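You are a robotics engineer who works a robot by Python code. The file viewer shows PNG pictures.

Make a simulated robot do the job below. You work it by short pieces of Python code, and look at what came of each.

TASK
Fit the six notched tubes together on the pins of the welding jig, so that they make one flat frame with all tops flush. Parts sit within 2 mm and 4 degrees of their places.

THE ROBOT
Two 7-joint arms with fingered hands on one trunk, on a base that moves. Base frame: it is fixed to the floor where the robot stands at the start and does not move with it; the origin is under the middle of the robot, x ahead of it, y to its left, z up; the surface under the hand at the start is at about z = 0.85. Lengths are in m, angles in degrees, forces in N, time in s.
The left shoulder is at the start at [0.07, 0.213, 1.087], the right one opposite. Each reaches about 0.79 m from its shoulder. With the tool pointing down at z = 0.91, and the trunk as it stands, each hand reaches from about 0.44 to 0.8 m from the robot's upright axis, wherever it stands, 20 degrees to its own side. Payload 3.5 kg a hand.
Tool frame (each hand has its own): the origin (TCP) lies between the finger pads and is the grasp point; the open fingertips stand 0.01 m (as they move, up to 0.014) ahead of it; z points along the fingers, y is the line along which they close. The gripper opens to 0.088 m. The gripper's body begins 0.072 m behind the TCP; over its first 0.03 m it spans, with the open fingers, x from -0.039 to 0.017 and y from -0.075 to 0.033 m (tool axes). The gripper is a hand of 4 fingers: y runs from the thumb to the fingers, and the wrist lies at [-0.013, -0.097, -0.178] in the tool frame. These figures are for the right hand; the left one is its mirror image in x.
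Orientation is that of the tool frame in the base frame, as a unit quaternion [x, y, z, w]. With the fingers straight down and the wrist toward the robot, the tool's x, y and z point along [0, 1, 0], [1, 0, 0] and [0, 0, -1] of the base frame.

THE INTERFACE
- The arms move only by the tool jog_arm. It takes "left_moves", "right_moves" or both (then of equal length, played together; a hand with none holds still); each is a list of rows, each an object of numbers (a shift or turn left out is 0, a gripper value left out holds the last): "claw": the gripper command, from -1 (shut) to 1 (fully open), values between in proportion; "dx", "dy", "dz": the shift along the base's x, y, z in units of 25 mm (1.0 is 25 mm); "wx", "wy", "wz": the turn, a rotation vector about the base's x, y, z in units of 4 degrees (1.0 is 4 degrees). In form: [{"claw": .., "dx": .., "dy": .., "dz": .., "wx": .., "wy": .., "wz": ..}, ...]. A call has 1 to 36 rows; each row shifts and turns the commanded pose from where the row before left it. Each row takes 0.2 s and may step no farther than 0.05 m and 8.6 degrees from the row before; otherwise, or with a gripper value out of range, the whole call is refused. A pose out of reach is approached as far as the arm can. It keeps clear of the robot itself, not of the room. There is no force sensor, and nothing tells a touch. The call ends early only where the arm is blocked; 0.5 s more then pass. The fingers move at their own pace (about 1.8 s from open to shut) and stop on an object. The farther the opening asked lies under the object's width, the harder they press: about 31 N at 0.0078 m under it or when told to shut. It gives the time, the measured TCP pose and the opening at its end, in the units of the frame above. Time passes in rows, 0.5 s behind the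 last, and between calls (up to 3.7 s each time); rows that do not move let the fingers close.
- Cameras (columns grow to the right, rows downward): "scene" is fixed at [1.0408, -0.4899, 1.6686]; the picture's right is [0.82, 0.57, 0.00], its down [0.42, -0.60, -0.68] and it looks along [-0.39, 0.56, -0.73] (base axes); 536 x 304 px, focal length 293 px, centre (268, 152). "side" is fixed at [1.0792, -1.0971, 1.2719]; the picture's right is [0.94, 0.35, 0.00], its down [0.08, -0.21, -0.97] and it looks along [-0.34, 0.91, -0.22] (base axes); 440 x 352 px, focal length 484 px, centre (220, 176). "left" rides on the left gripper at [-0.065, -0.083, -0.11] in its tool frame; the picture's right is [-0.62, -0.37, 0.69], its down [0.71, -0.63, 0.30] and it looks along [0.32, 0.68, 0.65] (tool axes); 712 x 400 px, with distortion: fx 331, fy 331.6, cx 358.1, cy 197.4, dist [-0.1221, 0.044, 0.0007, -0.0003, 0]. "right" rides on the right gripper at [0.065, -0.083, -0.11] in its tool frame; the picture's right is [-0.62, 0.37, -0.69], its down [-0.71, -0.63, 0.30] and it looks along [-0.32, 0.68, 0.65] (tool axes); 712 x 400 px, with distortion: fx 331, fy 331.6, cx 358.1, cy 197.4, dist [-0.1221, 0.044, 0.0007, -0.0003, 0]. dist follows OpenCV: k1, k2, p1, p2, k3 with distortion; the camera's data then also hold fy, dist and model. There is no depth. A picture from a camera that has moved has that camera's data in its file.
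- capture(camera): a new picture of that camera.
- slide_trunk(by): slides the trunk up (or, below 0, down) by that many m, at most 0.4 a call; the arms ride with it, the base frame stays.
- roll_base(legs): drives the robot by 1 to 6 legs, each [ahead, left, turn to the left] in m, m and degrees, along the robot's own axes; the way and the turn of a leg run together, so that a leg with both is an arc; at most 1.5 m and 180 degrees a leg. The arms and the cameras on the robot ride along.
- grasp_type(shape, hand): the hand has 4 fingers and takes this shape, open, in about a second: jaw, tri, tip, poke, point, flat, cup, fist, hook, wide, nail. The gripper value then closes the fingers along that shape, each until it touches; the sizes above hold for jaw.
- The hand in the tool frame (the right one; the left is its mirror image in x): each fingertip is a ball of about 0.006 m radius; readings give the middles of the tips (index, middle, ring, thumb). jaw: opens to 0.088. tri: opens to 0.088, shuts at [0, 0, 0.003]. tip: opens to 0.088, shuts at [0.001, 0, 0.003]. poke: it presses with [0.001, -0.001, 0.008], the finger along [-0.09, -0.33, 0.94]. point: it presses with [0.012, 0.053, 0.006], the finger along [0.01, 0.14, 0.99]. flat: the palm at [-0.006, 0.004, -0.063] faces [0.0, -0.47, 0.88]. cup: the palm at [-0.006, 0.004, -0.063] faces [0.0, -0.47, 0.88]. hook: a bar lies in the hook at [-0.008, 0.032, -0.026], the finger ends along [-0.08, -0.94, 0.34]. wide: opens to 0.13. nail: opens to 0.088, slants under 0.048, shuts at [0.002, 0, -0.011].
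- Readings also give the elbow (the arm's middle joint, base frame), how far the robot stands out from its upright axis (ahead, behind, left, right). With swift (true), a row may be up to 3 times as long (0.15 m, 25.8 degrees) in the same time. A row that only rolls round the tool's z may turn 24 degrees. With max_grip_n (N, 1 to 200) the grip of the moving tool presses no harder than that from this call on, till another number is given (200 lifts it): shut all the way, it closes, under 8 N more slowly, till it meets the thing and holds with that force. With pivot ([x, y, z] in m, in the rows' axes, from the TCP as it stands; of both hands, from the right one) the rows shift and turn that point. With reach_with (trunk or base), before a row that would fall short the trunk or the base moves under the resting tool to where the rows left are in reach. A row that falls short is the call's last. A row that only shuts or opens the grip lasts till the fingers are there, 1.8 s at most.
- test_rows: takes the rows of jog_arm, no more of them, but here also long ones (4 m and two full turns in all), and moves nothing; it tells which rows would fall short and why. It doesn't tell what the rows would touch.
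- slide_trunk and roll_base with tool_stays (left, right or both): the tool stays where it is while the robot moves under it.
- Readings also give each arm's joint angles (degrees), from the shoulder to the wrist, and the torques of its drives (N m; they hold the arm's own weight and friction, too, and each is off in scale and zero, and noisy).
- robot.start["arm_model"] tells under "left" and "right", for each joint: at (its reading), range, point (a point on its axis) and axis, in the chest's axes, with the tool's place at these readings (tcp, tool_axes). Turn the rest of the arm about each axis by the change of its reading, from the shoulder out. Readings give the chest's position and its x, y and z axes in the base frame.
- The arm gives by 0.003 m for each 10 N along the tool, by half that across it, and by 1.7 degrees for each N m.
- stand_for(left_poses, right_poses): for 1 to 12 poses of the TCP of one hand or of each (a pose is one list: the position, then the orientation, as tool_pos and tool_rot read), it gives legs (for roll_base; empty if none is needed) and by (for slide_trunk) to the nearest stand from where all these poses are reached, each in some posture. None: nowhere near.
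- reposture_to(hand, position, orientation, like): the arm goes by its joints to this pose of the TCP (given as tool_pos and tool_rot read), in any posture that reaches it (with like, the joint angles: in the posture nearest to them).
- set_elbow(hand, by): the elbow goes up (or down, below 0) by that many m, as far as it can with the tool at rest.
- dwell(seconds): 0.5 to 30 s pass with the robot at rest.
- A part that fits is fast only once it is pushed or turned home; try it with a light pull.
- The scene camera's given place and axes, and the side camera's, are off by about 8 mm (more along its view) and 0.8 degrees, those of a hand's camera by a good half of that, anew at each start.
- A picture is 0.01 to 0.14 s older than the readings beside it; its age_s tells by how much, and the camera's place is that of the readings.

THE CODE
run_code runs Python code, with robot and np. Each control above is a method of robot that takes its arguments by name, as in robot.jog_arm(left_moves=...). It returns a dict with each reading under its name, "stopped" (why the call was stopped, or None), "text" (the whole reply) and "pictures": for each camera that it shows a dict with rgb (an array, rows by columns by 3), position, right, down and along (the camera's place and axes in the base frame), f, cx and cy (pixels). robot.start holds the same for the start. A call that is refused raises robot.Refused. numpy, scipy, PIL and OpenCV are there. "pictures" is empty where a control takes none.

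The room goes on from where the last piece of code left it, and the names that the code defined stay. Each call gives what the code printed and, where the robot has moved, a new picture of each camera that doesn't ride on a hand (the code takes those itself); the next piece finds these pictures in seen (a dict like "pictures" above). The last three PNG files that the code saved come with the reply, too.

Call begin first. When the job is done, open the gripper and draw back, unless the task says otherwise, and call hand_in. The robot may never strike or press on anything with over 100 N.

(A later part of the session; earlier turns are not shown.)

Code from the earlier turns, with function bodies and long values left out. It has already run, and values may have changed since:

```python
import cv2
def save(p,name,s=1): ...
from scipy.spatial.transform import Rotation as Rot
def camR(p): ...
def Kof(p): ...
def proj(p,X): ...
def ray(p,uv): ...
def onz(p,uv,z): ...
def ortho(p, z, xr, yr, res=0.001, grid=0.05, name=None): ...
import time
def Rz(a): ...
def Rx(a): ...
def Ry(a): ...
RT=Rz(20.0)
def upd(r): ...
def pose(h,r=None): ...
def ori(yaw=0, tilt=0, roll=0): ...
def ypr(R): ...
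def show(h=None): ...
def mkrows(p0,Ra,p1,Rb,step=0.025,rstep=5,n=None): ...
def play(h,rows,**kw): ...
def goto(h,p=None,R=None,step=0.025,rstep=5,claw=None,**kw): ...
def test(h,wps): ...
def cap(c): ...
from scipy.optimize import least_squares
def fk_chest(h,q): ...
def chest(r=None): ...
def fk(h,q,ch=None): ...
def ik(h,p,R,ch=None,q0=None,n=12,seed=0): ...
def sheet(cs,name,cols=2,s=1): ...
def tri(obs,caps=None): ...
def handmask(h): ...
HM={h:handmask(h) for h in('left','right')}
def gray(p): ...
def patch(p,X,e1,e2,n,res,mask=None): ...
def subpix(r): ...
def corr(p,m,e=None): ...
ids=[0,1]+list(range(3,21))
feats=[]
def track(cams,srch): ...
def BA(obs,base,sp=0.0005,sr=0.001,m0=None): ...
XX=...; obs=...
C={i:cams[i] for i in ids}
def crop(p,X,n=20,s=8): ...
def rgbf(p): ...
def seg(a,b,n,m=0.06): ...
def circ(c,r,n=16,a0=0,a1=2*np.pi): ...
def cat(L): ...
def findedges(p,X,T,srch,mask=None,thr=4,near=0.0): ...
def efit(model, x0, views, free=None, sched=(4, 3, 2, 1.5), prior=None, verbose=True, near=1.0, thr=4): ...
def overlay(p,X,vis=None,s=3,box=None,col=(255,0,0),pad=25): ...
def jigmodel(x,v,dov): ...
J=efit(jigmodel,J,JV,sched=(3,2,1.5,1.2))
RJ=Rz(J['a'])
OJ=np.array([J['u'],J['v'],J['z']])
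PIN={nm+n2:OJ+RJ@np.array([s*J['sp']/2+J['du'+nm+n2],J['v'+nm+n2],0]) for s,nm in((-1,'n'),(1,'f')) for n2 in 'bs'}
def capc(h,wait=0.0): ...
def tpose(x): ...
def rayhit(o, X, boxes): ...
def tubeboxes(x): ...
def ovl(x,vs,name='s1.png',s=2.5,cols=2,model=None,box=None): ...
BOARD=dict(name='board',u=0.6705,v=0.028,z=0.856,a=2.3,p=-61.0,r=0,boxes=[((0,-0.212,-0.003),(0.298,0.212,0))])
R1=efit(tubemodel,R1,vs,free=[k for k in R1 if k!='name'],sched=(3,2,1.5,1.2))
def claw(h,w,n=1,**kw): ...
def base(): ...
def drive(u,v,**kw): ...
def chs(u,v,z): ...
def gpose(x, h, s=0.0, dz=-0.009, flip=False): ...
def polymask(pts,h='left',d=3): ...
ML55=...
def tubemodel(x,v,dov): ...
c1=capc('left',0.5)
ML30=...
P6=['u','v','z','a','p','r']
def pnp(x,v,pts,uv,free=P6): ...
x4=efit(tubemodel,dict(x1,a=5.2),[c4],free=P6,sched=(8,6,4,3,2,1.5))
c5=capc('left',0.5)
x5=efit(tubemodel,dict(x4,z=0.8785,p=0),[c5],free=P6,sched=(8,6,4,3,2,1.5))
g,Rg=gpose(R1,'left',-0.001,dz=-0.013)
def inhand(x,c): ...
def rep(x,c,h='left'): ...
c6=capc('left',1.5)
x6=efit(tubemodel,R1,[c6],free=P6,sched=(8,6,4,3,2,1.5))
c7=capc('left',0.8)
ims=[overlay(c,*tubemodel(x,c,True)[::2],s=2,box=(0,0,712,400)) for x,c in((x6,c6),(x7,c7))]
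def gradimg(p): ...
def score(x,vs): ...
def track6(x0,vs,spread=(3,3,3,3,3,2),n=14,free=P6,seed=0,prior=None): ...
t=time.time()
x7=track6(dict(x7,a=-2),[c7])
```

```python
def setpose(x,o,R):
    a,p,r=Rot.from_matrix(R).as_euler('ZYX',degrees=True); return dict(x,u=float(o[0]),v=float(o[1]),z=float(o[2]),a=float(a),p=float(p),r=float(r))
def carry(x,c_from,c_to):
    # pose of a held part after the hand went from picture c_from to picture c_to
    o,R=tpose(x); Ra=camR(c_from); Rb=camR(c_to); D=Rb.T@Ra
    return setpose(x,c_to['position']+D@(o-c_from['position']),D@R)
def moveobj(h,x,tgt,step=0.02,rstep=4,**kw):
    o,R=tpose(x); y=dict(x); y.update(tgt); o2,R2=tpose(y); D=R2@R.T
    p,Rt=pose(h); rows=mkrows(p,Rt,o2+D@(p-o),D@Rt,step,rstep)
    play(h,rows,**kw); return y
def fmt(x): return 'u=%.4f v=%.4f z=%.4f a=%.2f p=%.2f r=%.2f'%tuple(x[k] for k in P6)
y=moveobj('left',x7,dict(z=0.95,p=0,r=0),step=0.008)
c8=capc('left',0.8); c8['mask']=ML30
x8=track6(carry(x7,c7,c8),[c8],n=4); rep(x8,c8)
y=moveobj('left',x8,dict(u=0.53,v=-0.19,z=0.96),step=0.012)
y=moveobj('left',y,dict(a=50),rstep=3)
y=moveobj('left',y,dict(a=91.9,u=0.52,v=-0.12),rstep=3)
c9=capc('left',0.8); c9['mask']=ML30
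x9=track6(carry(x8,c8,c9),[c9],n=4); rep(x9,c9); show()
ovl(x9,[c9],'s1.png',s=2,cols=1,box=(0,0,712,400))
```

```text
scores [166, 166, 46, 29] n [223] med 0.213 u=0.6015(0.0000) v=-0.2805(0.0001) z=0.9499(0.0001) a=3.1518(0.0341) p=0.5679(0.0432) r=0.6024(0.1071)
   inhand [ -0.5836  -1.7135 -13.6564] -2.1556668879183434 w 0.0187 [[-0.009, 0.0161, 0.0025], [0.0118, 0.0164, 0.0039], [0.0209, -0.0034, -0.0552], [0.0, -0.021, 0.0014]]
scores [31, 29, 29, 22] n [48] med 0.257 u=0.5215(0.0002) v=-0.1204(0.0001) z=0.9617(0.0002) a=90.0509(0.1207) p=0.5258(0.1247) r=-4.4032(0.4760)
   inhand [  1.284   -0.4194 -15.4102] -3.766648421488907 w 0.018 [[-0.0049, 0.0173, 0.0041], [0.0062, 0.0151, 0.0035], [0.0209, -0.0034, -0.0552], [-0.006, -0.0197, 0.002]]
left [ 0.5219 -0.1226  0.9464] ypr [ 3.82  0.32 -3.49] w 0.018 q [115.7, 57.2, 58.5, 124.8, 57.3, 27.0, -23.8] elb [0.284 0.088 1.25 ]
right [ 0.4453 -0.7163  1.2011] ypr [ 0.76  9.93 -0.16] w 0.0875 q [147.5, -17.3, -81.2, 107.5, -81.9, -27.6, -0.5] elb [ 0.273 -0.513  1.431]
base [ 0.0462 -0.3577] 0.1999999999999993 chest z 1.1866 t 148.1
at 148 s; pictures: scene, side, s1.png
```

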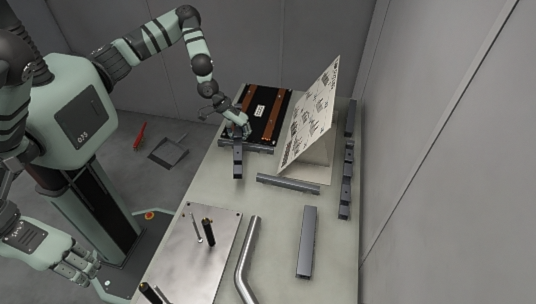

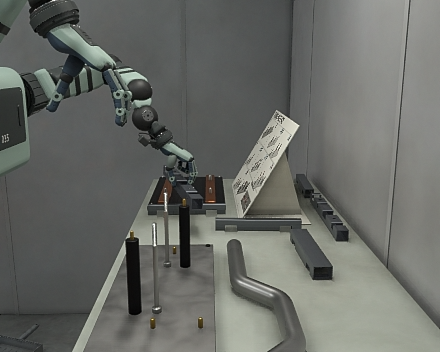

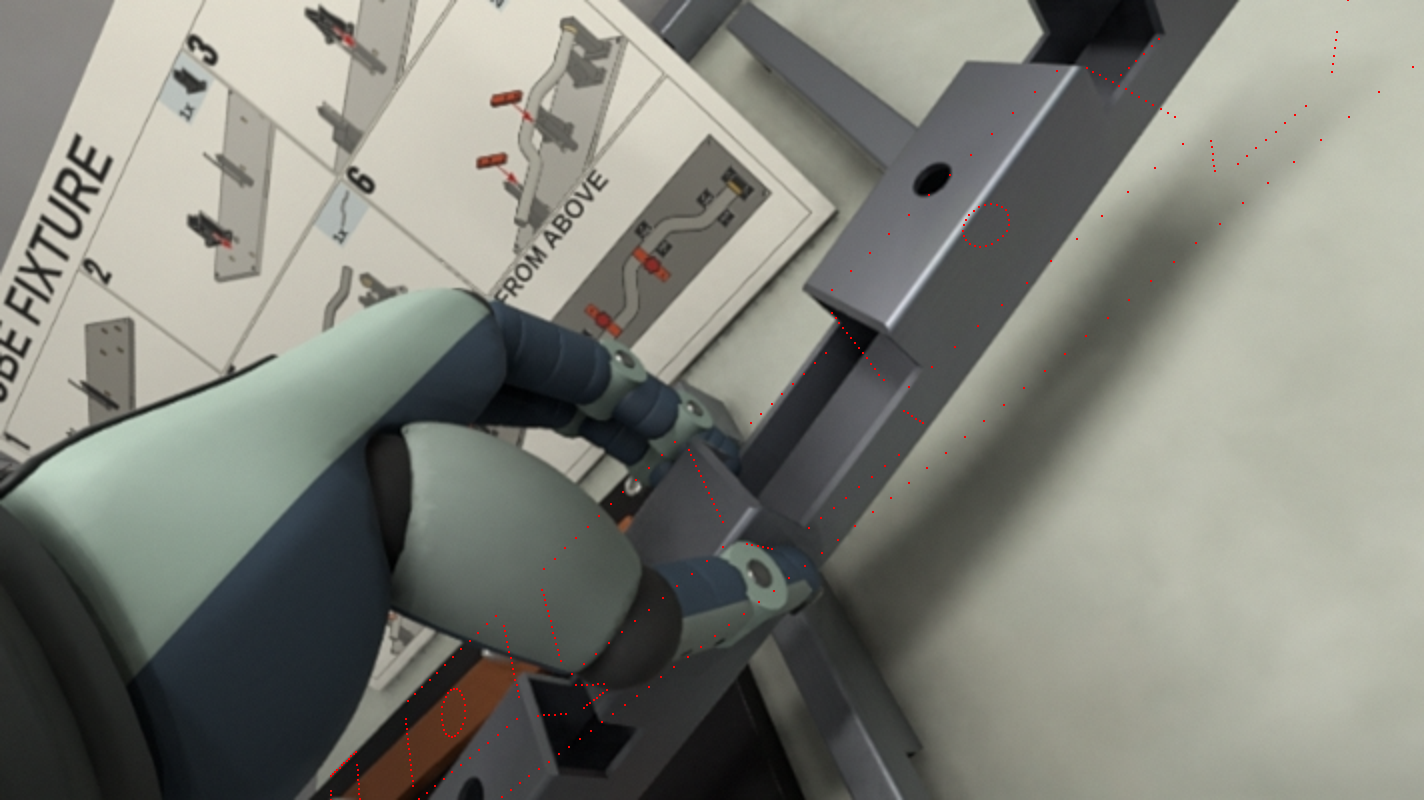

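```python
x9=pnp(x9,c9,[(-0.0832,0,0),(0.092,0,0),(-0.052,-0.014,0),(-0.052,0.014,0),(-0.114,-0.014,0),(-0.114,0.014,0),(0.063,-0.014,0),(0.063,0.014,0)],[(466,90),(236,398),(403,143),(441,162),(483,31),(536,33),(262,337),(279,382)])
x9=track6(x9,[c9],n=4,spread=(1,1,1,1,1,1)); rep(x9,c9)
c10=capc('left',1.0); c10['mask']=ML30
x10=track6(carry(x9,c9,c10),[c10],n=4,spread=(1,1,1,1,1,1)); rep(x10,c10)
ovl(x10,[c10],'s1.png',s=2,cols=1,box=(0,0,712,400))
```

```text
pnp 2.2 [0.5223, -0.1246, 0.9581, 106.9604, -2.3985, 5.8493]
scores [126, 124, 124, 124] n [189] med 0.373 u=0.5219(0.0001) v=-0.1249(0.0001) z=0.9584(0.0001) a=106.7904(0.0574) p=-2.1798(0.0709) r=2.7469(0.2093)
   inhand [ -3.0022  -0.2295 -11.8593] 12.972883918103438 w 0.018 [[-0.0049, 0.0173, 0.0041], [0.0062, 0.0151, 0.0035], [0.0209, -0.0034, -0.0552], [-0.006, -0.0197, 0.002]]
scores [18, 18, 15, 15] n [29] med 0.378 u=0.5214(0.0003) v=-0.1216(0.0001) z=0.9600(0.0003) a=95.8860(0.2105) p=7.4966(0.2926) r=-3.2684(0.5871)
   inhand [  0.1958  -0.5509 -13.6379] 2.0684896945336275 w 0.0177 [[-0.0063, 0.016, 0.0036], [0.0057, 0.0182, 0.0042], [0.0209, -0.0034, -0.0552], [0.0036, -0.0193, 0.0017]]
at 149 s; pictures: scene, side, s1.png
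```

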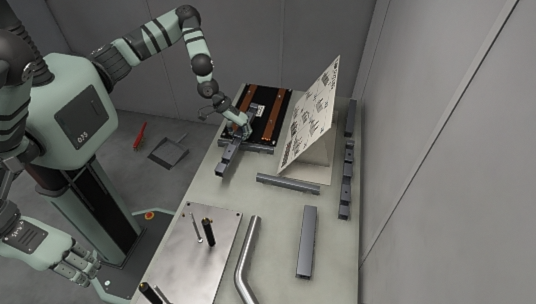

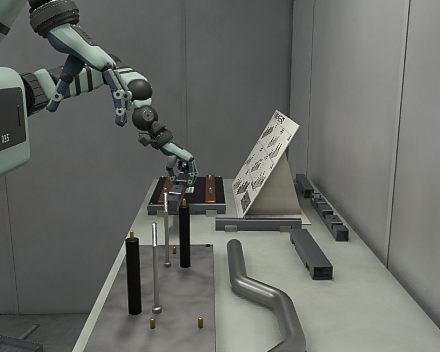

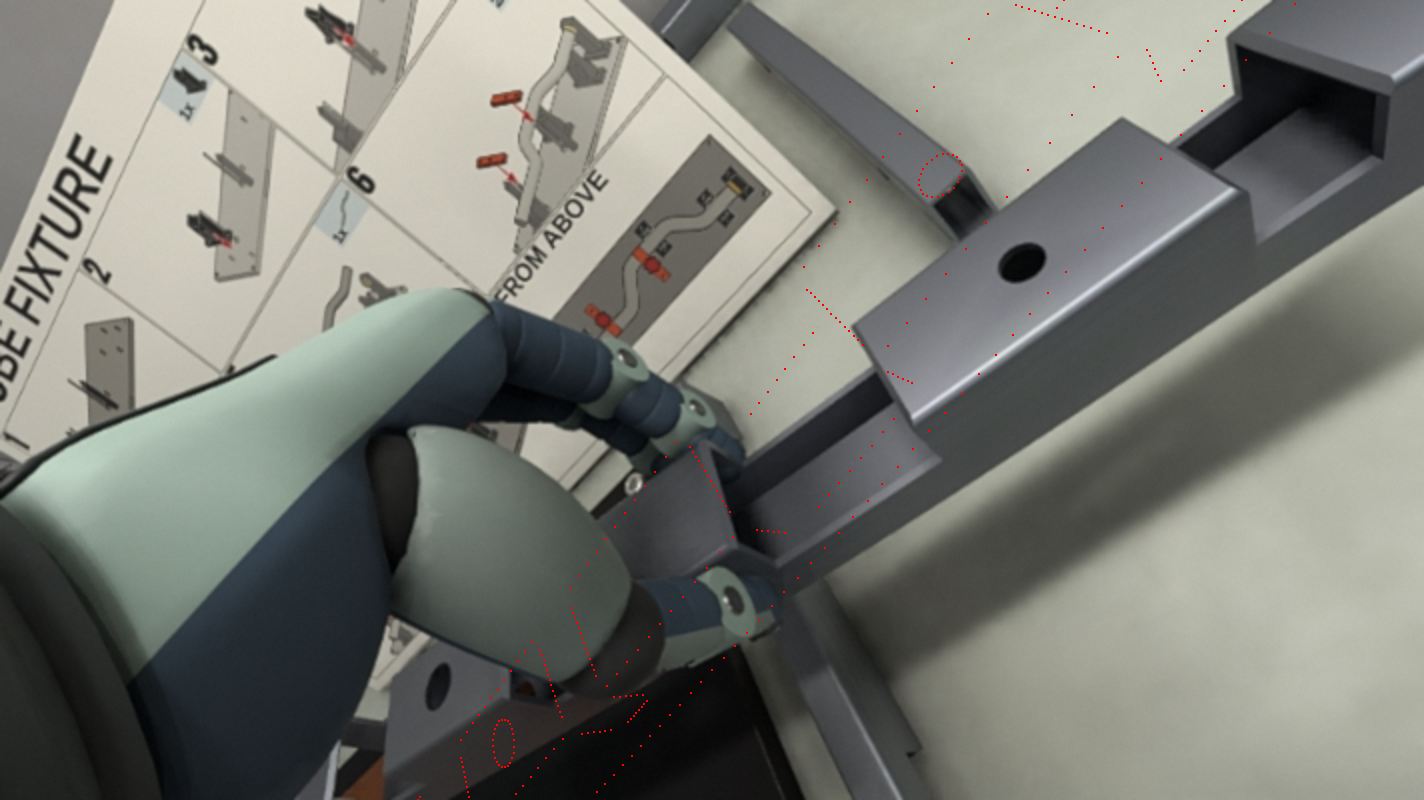

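```python
claw('left',0,1,max_grip_n=16)
L=[]
for k in range(6):
    c=capc('left',0.5 if k<4 else 2); c['mask']=ML30; L.append(c); print(c['rd']['clock'],c['rd']['left_gripper_width'],c['rd']['left_fingertips'])
sheet(L,'s1.png')
```

```text
150.2 0.0201 [[-0.0061, 0.017, 0.0032], [0.0069, 0.0163, 0.0036], [0.0209, -0.0034, -0.0552], [-0.003, -0.0192, 0.0023]]
150.7 0.0201 [[-0.0066, 0.0165, 0.0039], [0.0081, 0.0158, 0.0024], [0.0209, -0.0034, -0.0552], [-0.0011, -0.0199, 0.0021]]
151.2 0.0201 [[-0.0066, 0.0165, 0.0039], [0.0081, 0.0158, 0.0024], [0.0209, -0.0034, -0.0552], [-0.0016, -0.0211, 0.0031]]
151.7 0.0206 [[-0.0066, 0.0165, 0.0039], [0.0081, 0.0158, 0.0024], [0.0209, -0.0034, -0.0552], [0.0, -0.0208, 0.0029]]
153.7 0.0206 [[-0.0066, 0.0165, 0.0039], [0.0083, 0.0167, 0.0033], [0.0209, -0.0034, -0.0552], [0.0015, -0.02, 0.0015]]
155.7 0.0206 [[-0.0066, 0.0165, 0.0039], [0.0083, 0.0167, 0.0033], [0.0209, -0.0034, -0.0552], [0.0001, -0.0198, 0.0019]]
at 156 s; pictures: scene, side, s1.png
```

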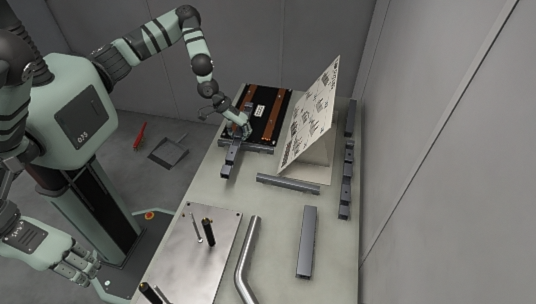

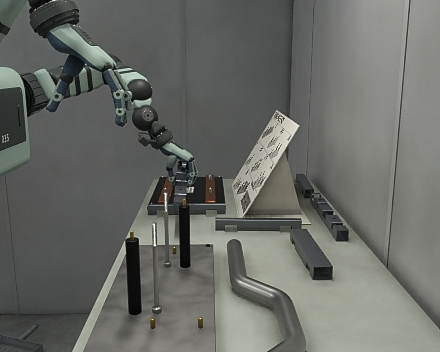

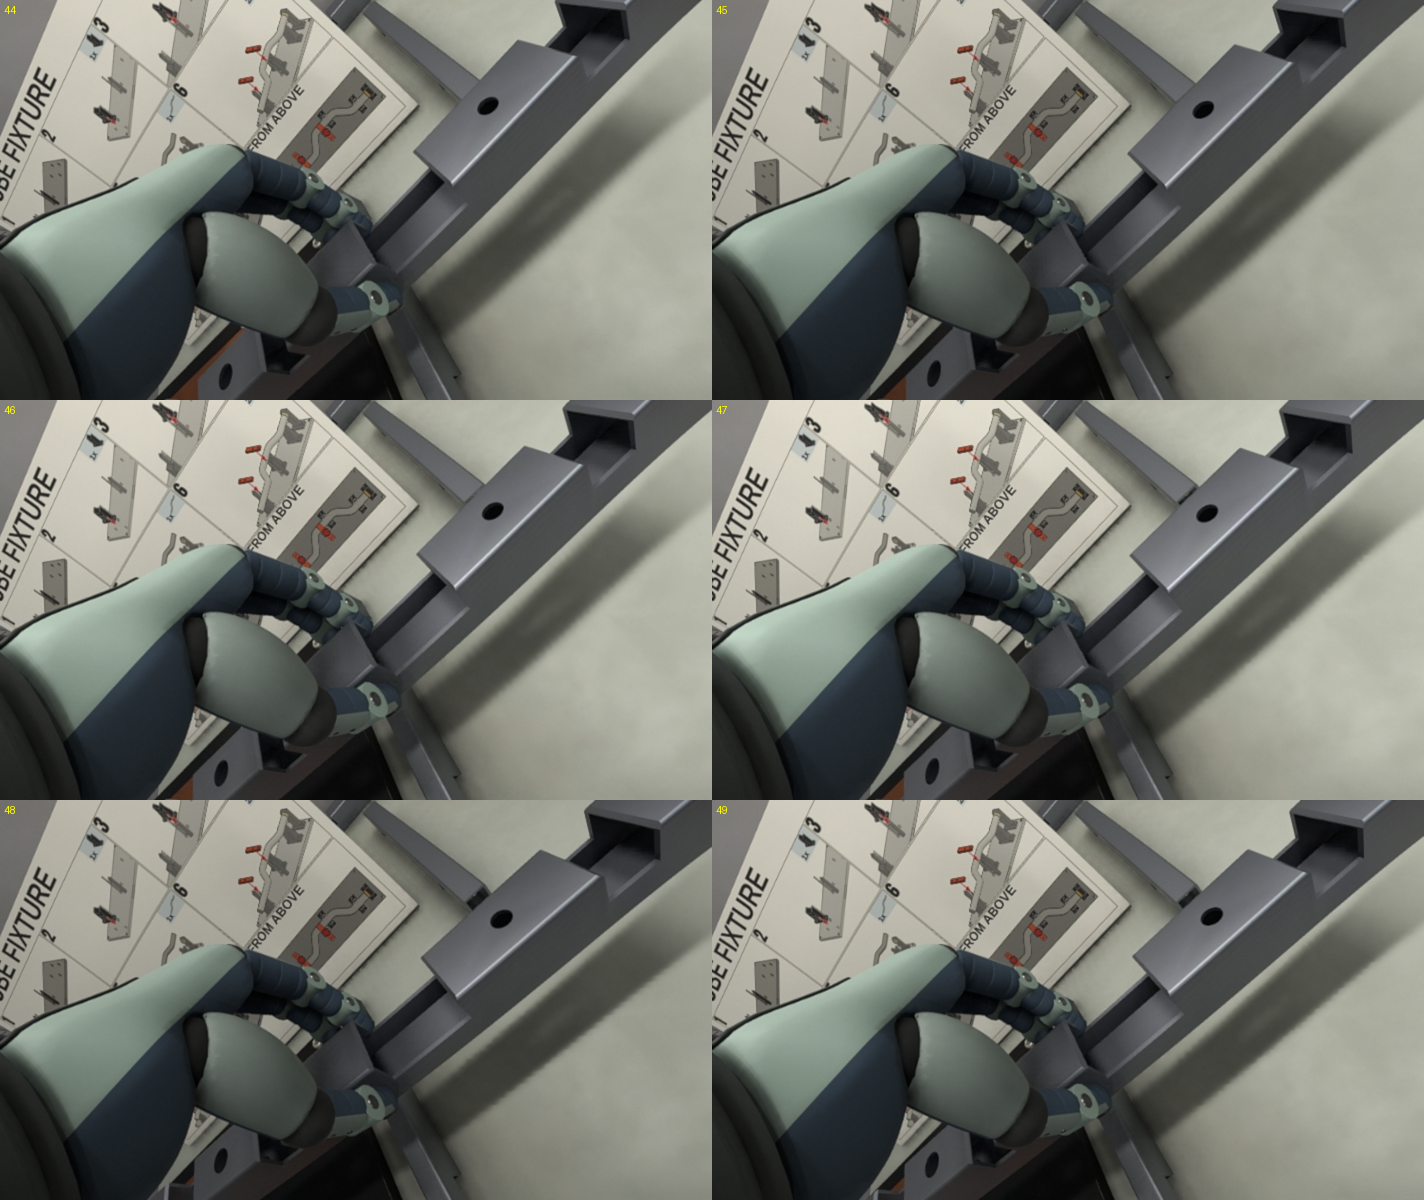

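```python
def blob(c,uv,r=30):
    g=cv2.GaussianBlur(gray(c),(0,0),3); u0,v0=int(uv[0]),int(uv[1]); w=g[max(v0-r,0):v0+r,u0-r:u0+r]
    j,i=np.unravel_index(w.argmin(),w.shape); i+=u0-r; j+=max(v0-r,0)
    w=gray(c)[j-16:j+17,i-16:i+17]; th=(np.median(w)+w.min())/2; m=(w<th).astype(np.uint8)
    n,lab=cv2.connectedComponents(m); m=lab==lab[16,16]; yy,xx=np.nonzero(m); return np.array([xx.mean()+i-16,yy.mean()+j-16])
print([blob(c,(495,112),22).round(1) for c in L])
for w in (0.6,0.7,0.8,0.9,0.6,0.7,0.8):
    c=capc('left',w); c['mask']=ML30; print(c['rd']['clock'],c['age_s'],blob(c,(495,112),22).round(1))
```

```text
[array([487.5, 105.6]), array([490.9, 109.3]), array([492.2, 110.8]), array([494.7, 113. ]), array([501.1, 118.6]), array([499.4, 116. ])]
156.3 0.021 [499.4 116. ]
157.0 0.023 [499.3 115.9]
157.8 0.025 [499.1 115.7]
158.7 0.027 [495.1 111.6]
159.3 0.029 [495.1 111.6]
160.0 0.03 [498.  113.1]
160.8 0.032 [497.8 112.9]
at 161 s; pictures: scene, side
```

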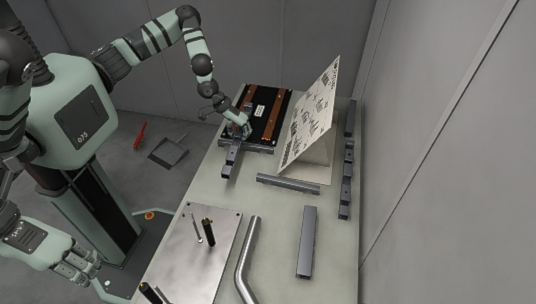

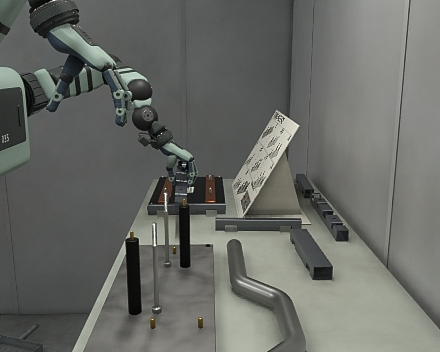

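```python
x10=track6(dict(x9,a=88,p=0,r=0),[c],n=8,spread=(2,2,2,2,2,2)); rep(x10,c); c10=c
claw('left',0,1,max_grip_n=11)
for w in (0.6,0.7,0.8,0.9,0.6,0.7,0.8,1.3,1.1):
    c=capc('left',w); c['mask']=ML30; print(c['rd']['clock'],c['rd']['left_gripper_width'],blob(c,(495,112),22).round(1))
x11=track6(x10,[c],n=6,spread=(1,1,1,1,1,1)); rep(x11,c); c11=c
ovl(x11,[c11],'s1.png',s=2,cols=1,box=(0,0,712,400))
```

```text
scores [173, 172, 44, 42, 41, 35] n [228] med 0.266 u=0.5211(0.0001) v=-0.1233(0.0000) z=0.9591(0.0001) a=94.6215(0.0386) p=-4.6780(0.0479) r=2.9464(0.1407)
   inhand [ -1.3608  -0.927  -12.6061] 0.8039899348509207 w 0.0205 [[-0.0077, 0.0179, 0.0038], [0.0083, 0.0167, 0.0033], [0.0209, -0.0034, -0.0552], [-0.0001, -0.0201, 0.0027]]
162.1 0.0215 [494.4 111.2]
162.8 0.021 [495.  111.8]
163.6 0.021 [496.7 113.4]
164.5 0.021 [498.6 115.3]
165.1 0.021 [498.4 115. ]
165.8 0.021 [498.2 114.7]
166.6 0.021 [497.8 114.4]
167.9 0.021 [497.7 114.4]
169.0 0.021 [497.6 114.3]
scores [172, 172, 172, 172, 171, 171] n [228] med 0.24 u=0.5210(0.0001) v=-0.1227(0.0000) z=0.9586(0.0001) a=94.3853(0.0395) p=-4.3538(0.0490) r=2.7938(0.1364)
   inhand [ -0.7953  -0.9961 -12.2111] 0.5677551865952521 w 0.021 [[-0.0078, 0.017, 0.0045], [0.0078, 0.0176, 0.004], [0.0209, -0.0034, -0.0552], [0.0, -0.0213, 0.003]]
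at 169 s; pictures: scene, side, s1.png
```

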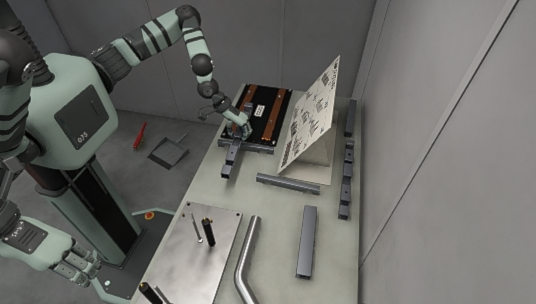

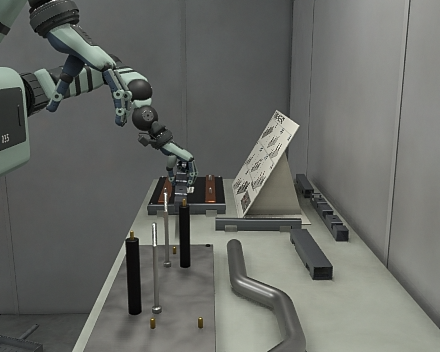

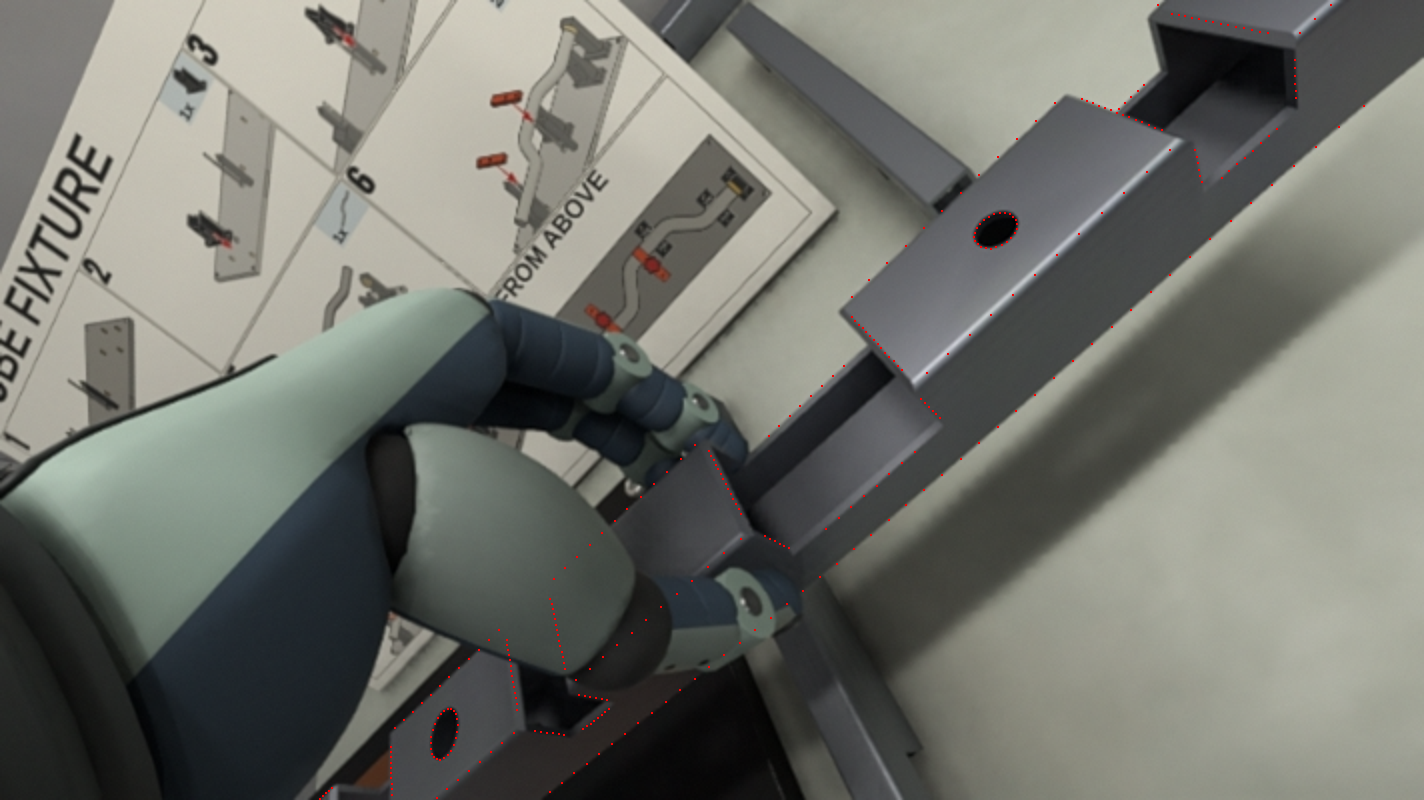

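```python
# reference templates for localisation
REF={}
for k in XX:
    f=feats[k]; best=None
    for i in ids:
        im,ok,sc=patch(C[i],f['X'],f['e1'],f['e2'],f['n']+2,0.0006)
        if ok.all() and any(o[0]==k and o[1]==i for o in obs) and (best is None or sc>best[0]): best=(sc,cv2.GaussianBlur(im,(0,0),1.2)[2:-2,2:-2])
    if best: REF[k]=best[1]
print(len(REF))
def occluded(v,X,occ):
    h=np.zeros(len(X),bool)
    for y in occ:
        o2,R2=tpose(y); bx=y['boxes'] if 'boxes' in y else [((-y['L']/2-.002,-y['W']/2-.002,-y['H']-.0005),(y['L']/2+.002,y['W']/2+.002,.002))]
        h|=rayhit(R2.T@(v['position']-o2),(X-o2)@R2,bx)
    return h
def loc(v,occ=(),verbose=True,usejig=True):
    q=v; e=np.zeros(6); z6=np.zeros(6)
    for srch,es in ((8,3),(4,1.5)):
        XP=[];UV=[]
        for k,T in REF.items():
            f=feats[k]
            im,ok,sc=patch(q,f['X'],f['e1'],f['e2'],f['n']+srch,0.0006,mask=v.get('mask'))
            if not ok[srch-2:-srch+2,srch-2:-srch+2].all() or sc<0.35: continue
            cs=f['X']+np.array([[0,0],[1,1],[1,-1],[-1,1],[-1,-1]])@np.array([f['e1'],f['e2']])*f['n']*0.0006
            if occ and occluded(q,cs,occ).any(): continue
            s=subpix(cv2.matchTemplate(cv2.GaussianBlur(im,(0,0),1.0),T,cv2.TM_CCOEFF_NORMED))
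            if s and s[2]>0.88: XP.append(f['X']); UV.append(proj(q,f['X']+f['e1']*(s[0]-srch)*.0006+f['e2']*(s[1]-srch)*.0006))
        XP=np.array(XP).reshape(-1,3); UV=np.array(UV).reshape(-1,2)
        X,T,_=jigmodel(J,q,True); qq,n,ok,g=findedges(q,X,T,es,near=1.0,thr=8)
        if occ: ok&=~occluded(q,X,occ)
        if not usejig: ok[:]=False
        def f_(e):
            c=corr(v,z6,e); r=[e/np.r_[[.0006]*3,[.001]*3]]
            if len(XP): r.append(((proj(c,XP)-UV)/0.15).ravel())
            if ok.any(): r.append(((proj(c,X[ok])-qq[ok])*n[ok]).sum(1)/1.2)
            return np.concatenate(r)
        s=least_squares(f_,e,loss='soft_l1',f_scale=1.5,x_scale=1e-3); e=s.x; q=corr(v,z6,e)
    if verbose: print('loc',v['id'],'pts',len(XP),'edges',ok.sum(),'e',(e*1000).round(2),'res',np.median(np.abs(proj(q,XP)-UV)).round(2) if len(XP) else '-')
    return q
q=loc(c11,[x11])
y=moveobj('left',x11,dict(a=91.9,p=0,r=0,u=0.56,z=0.96),step=0.01,rstep=1.5)
drive(0.0,-0.11); show()
c12=capc('left',1.0); c12['mask']=ML30
x12=track6(carry(x11,c11,c12),[c12],n=6,spread=(1,1,1,2,2,1)); rep(x12,c12)
q=loc(c12,[x12])
ovl(x12,[c12],'s1.png',s=2,cols=1,box=(0,0,712,400))
for p,R in [([0.5,-0.10,1.02],ori(65,10))]:
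    print(ik('right',np.array(p),R,n=8)[:2])
```

```text
97
loc 65 pts 29 edges 0 e [ 1.51 -0.54 -0.45  0.25 -0.18  0.14] res 0.09
left [0.5169 0.1273 0.9491] ypr [ 1.58 -2.62 -7.52] w 0.0209 q [111.6, 59.0, 60.5, 117.0, 47.1, 24.6, -35.5] elb [0.237 0.343 1.235]
right [ 0.3982 -0.4663  1.2003] ypr [ 0.76  9.93 -0.16] w 0.0875 q [147.6, -17.3, -81.2, 107.4, -81.9, -27.7, -0.4] elb [ 0.229 -0.264  1.43 ]
base [ 0.005  -0.1098] -0.10000000000000142 chest z 1.1861 t 172.6
scores [159, 158, 158, 157, 157, 56] n [210] med 0.261 u=0.5154(0.0001) v=0.1252(0.0000) z=0.9587(0.0001) a=90.8584(0.0346) p=-1.3827(0.0393) r=-0.4797(0.1392)
   inhand [-2.8208 -1.1903 -9.3812] -0.7225157731502683 w 0.0209 [[-0.0078, 0.017, 0.0045], [0.007, 0.0178, 0.004], [0.0209, -0.0034, -0.0552], [0.0012, -0.0217, 0.0041]]
loc 66 pts 24 edges 57 e [ 0.24  1.38  0.34 -1.   -0.69 -0.55] res 0.05
[(np.float64(37.68977300174119), array([120.0336,  14.6898,  62.1874,  91.0755,  41.1987, -21.2089, -68.3852])), (np.float64(37.284902594563164), array([120.9481,  14.2849,  60.6519,  91.3085,  39.5476, -21.6946, -67.4978]))]
at 174 s; pictures: scene, side, s1.png
```

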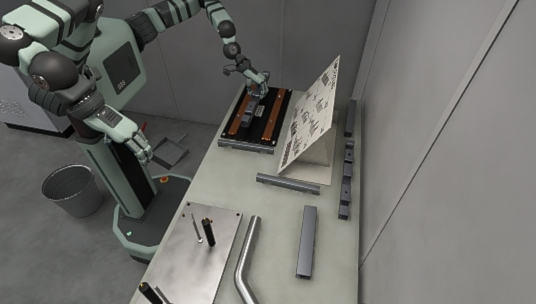

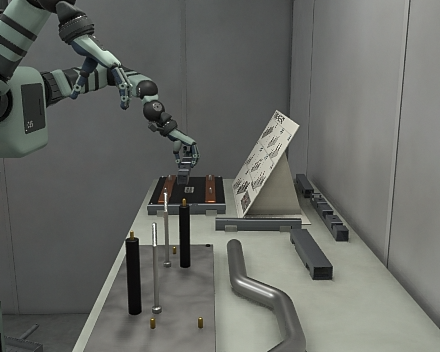

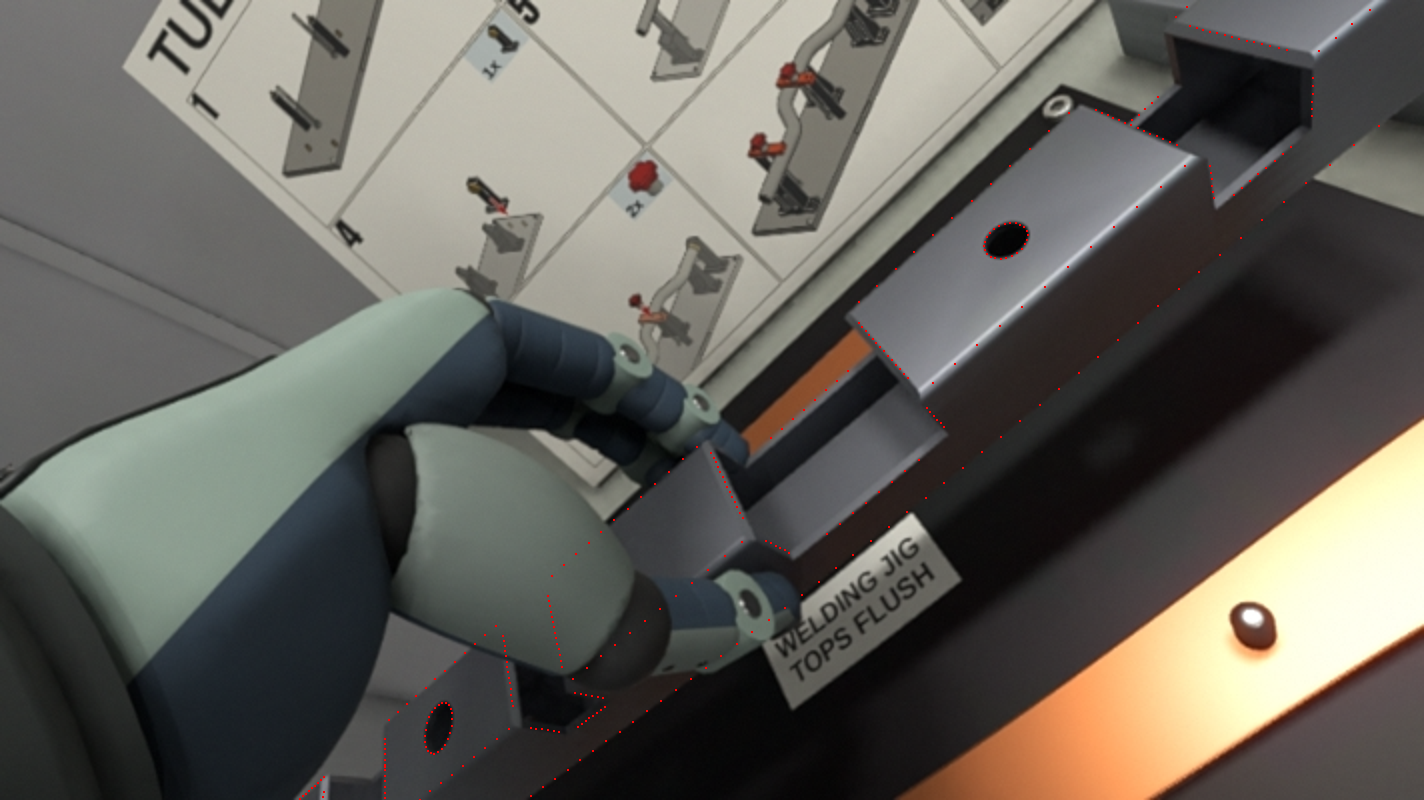

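```python
def repost(h,p,R,like=None):
    kw={} if like is None else dict(like=[float(a) for a in like])
    return upd(robot.reposture_to(hand=h,position=[float(a) for a in RT@np.asarray(p)],orientation=[float(a) for a in Rot.from_matrix(RT@R).as_quat()],**kw))
p=np.array([0.46,-0.32,1.17]); R=ori(40,10); s=ik('right',p,R,n=8); print(s[0])
repost('right',p,R,s[0][1]); show('right')
goto('right',[0.50,-0.11,1.02],ori(65,5))
SEAT={nm:dict(u=float((OJ+RJ@np.array([sg*0.07+0.00015,0,0]))[0]),v=float((OJ+RJ@np.array([sg*0.07,0,0]))[1]),z=0.9009,a=91.9,p=0,r=0) for nm,sg in(('n',-1),('f',1))}
print(SEAT)
y=moveobj('left',x12,dict(SEAT['f'],z=0.945),step=0.008,rstep=1)
y=moveobj('left',y,dict(SEAT['f'],z=0.929),step=0.005,rstep=1)
def capsmask(v,h):
    # mask of hand h as seen from another camera
    p,R=pose(h,v['rd']); m=np.zeros(v['rgb'].shape[:2],np.uint8); sx=1 if h=='right' else -1
    tips=np.array(v['rd'][h+'_fingertips']); L=[]
    for k,t in enumerate(tips):
        kn=np.array([t[0],0.022,-0.075]) if k<3 else np.array([0,-0.04,-0.06])
        mid=(t+kn)/2+np.array([0,0.008 if k<3 else -0.003,0])
        L+=[(t,mid,0.011),(mid,kn,0.015)]
    L+=[(np.array([-.008*sx,0,-0.08]),np.array([-.013*sx,-0.097,-0.178]),0.042),(np.array([0.065*sx,-0.09,-0.12]),np.array([0.0,-0.097,-0.17]),0.022)]
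    for a,b,r in L:
        for t in np.linspace(0,1,10):
            X=p+R@(a+(b-a)*t); d=(X-v['position'])@v['along']
            if d>0.03:
                uv=proj(v,X)
                if np.abs(uv).max()<2000: cv2.circle(m,(int(uv[0]),int(uv[1])),int(r/d*340),255,-1)
    return m
HELD={'left':ML30}
def look(h,x,cprev,wait=1.0,n=4,spread=(1,1,1,1.5,1.5,1),other=True,occ=(),prior=None):
    c=capc(h,wait); c['mask']=HELD[h]; x0=carry(x,cprev,c)
    c=loc(c,[x0]+list(occ)); c['occ']=[BOARD]+list(occ)
    x1=track6(x0,[c],n=n,spread=spread,prior=prior); vs=[c]
    if other:
        ho='right' if h=='left' else 'left'
        d=capc(ho); d['mask']=HM[ho]|capsmask(d,h); d=loc(d,[x1]+list(occ)); d['occ']=[BOARD]+list(occ); vs.append(d)
        x1=efit(tubemodel,x1,vs,free=P6,sched=(3,2,1.5,1.2),prior=prior)
    return x1,vs
def holes(x,nm):
    o,R=tpose(x); return {k:((o+R@np.array([x['h'+k],0,-0.03])-PIN[nm+k])*1000).round(2) for k in 'bs'}
x13,vs=look('left',x12,c12); print(holes(x13,'f'))
ovl(x13,vs,'s1.png',s=2,cols=1,box=(0,0,712,400))
```

```text
(np.float64(19.423780501549288), array([150.5762,  44.8856,  54.4798, 103.3826,  61.7832, -34.0222, -66.2309]))
right [ 0.4599 -0.3206  1.1706] ypr [39.97 10.08 -0.09] w 0.0875 q [152.1, 44.7, 52.7, 104.3, 60.3, -34.4, -65.4] elb [ 0.188 -0.511  1.378]
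base [ 0.005  -0.1098] -0.10000000000000142 chest z 1.1869 t 178.8
{'n': {'u': 0.45318105799605196, 'v': 0.1373963142046121, 'z': 0.9009, 'a': 91.9, 'p': 0, 'r': 0}, 'f': {'u': 0.5931039269948631, 'v': 0.1420428969426588, 'z': 0.9009, 'a': 91.9, 'p': 0, 'r': 0}}
loc 67 pts 11 edges 30 e [ 0.86 -0.31  0.4  -1.86  0.01 -0.55] res 0.07
scores [135, 135, 135, 60] n [185] med 0.178 u=0.5950(0.0001) v=0.1423(0.0000) z=0.9281(0.0001) a=93.2783(0.0319) p=-2.5600(0.0374) r=0.1623(0.1539)
loc 68 pts 40 edges 130 e [ 0.28  0.74 -0.65  2.01  0.81 -1.46] res 0.06
n [183, 124] med 0.229 u=0.5949(0.0001) v=0.1423(0.0000) z=0.9281(0.0001) a=93.2582(0.0316) p=-2.5174(0.0368) r=-0.1134(0.1712)
{'b': array([-0.62,  1.58, 31.32]), 's': array([ 3.76,  1.86, 23.63])}
at 186 s; pictures: scene, side, s1.png
```

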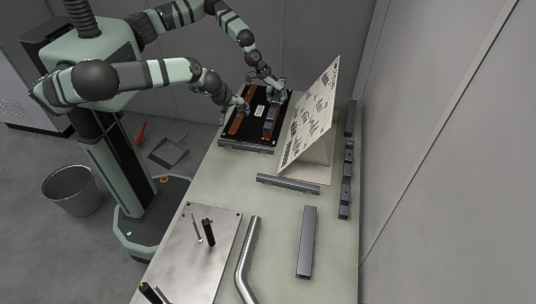

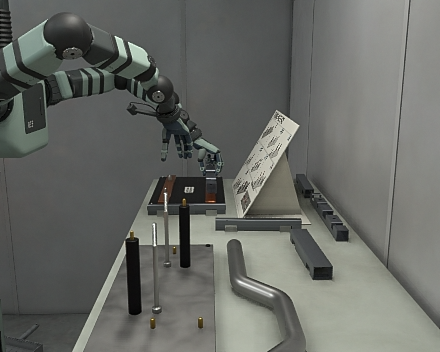

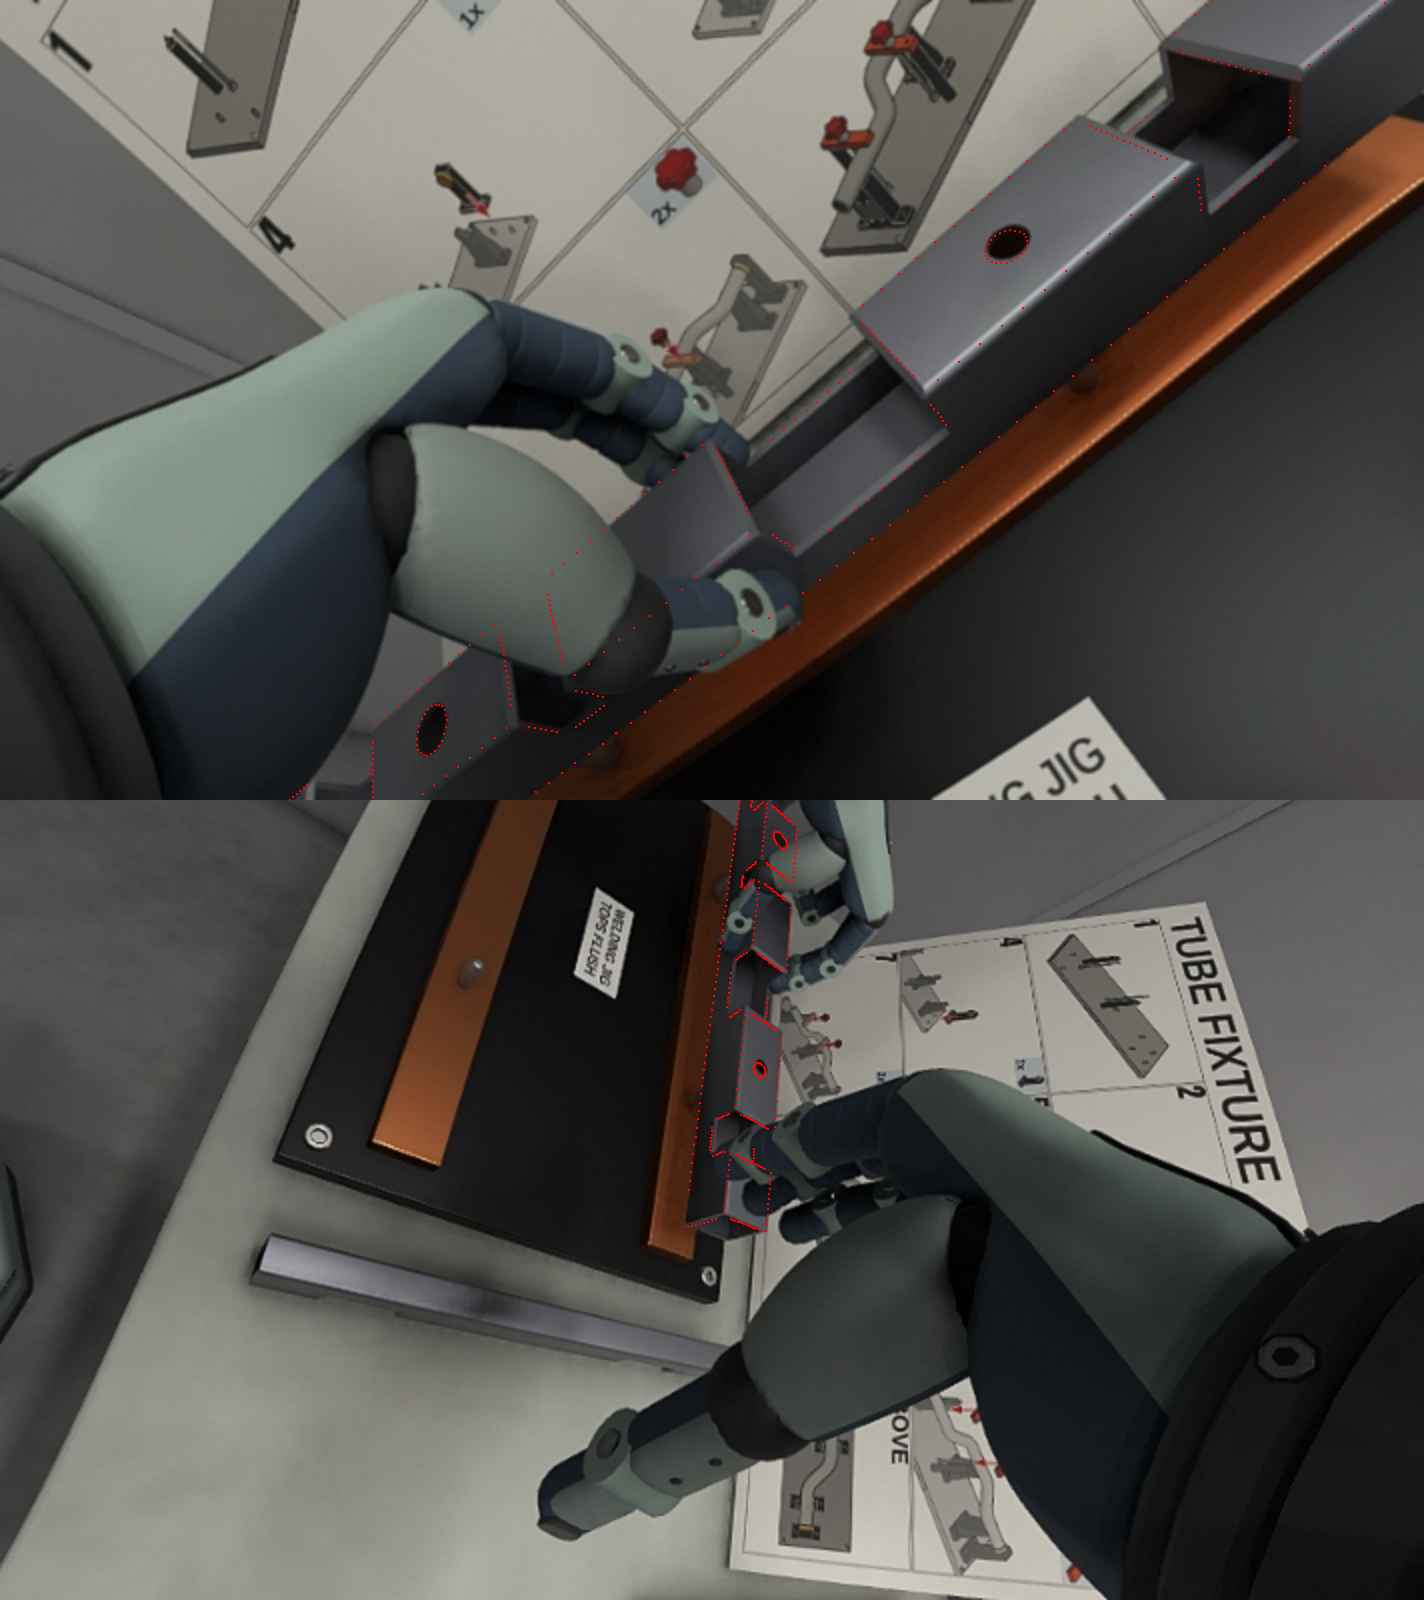

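```python
x=x13
for k,zz in enumerate((0.923,0.9205)):
    y=moveobj('left',x,dict(SEAT['f'],z=zz,p=0.3),step=0.004,rstep=1.0)
    x,vs=look('left',x,vs[0],wait=0.5,n=3,spread=(0.5,0.5,0.5,0.7,0.7,0.5)); print(fmt(x),holes(x,'f')); rep(x,vs[0])
show('left')
ovl(x,vs,'s1.png',s=2,cols=1,box=(0,0,712,400))
```

```text
loc 69 pts 12 edges 33 e [ 0.24 -0.29 -0.64 -0.54  0.28 -0.32] res 0.05
scores [160, 159, 159] n [216] med 0.261 u=0.5917(0.0001) v=0.1417(0.0001) z=0.9241(0.0001) a=91.5747(0.0496) p=0.5766(0.0633) r=0.0335(0.1298)
loc 70 pts 40 edges 134 e [ 0.28  0.77 -0.66  2.    0.75 -1.51] res 0.06
n [218, 163] med 0.242 u=0.5916(0.0001) v=0.1419(0.0000) z=0.9243(0.0001) a=91.4629(0.0375) p=0.7522(0.0439) r=-0.0253(0.1485)
u=0.5916 v=0.1419 z=0.9243 a=91.46 p=0.75 r=-0.03 {'b': array([-1.02, -0.38, 22.19]), 's': array([-2.12, -0.47, 24.49])}
   inhand [ -2.9533  -0.4244 -10.1023] -0.10779677805246668 w 0.0217 [[-0.0078, 0.017, 0.0045], [0.007, 0.0178, 0.004], [0.0209, -0.0034, -0.0552], [-0.0003, -0.0213, 0.003]]
loc 71 pts 12 edges 31 e [-0.16  0.72  0.35 -1.02 -0.16  0.82] res 0.06
scores [161, 161, 161] n [207] med 0.172 u=0.5932(0.0001) v=0.1420(0.0001) z=0.9204(0.0001) a=92.0569(0.0507) p=-0.0642(0.0652) r=0.2984(0.1116)
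loc 72 pts 39 edges 131 e [ 0.28  0.88 -0.64  1.88  0.79 -1.53] res 0.07
n [213, 169] med 0.212 u=0.5931(0.0001) v=0.1422(0.0000) z=0.9206(0.0001) a=91.9176(0.0351) p=0.1444(0.0429) r=0.2331(0.1274)
u=0.5931 v=0.1422 z=0.9206 a=91.92 p=0.14 r=0.23 {'b': array([-0.4 ,  0.27, 19.45]), 's': array([-0.11,  0.2 , 19.89])}
   inhand [-1.872  -0.7645 -9.6029] -0.056902135835473766 w 0.0217 [[-0.0078, 0.017, 0.0045], [0.007, 0.0178, 0.004], [0.0209, -0.0034, -0.0552], [-0.0003, -0.0213, 0.003]]
left [0.5942 0.1423 0.9108] ypr [  1.97  -1.91 -11.04] w 0.0217 q [103.4, 51.1, 58.4, 94.3, 33.3, 13.8, -44.5] elb [0.271 0.316 1.218]
base [ 0.005  -0.1098] -0.10000000000000142 chest z 1.1864 t 189.9
at 190 s; pictures: scene, side, s1.png
```

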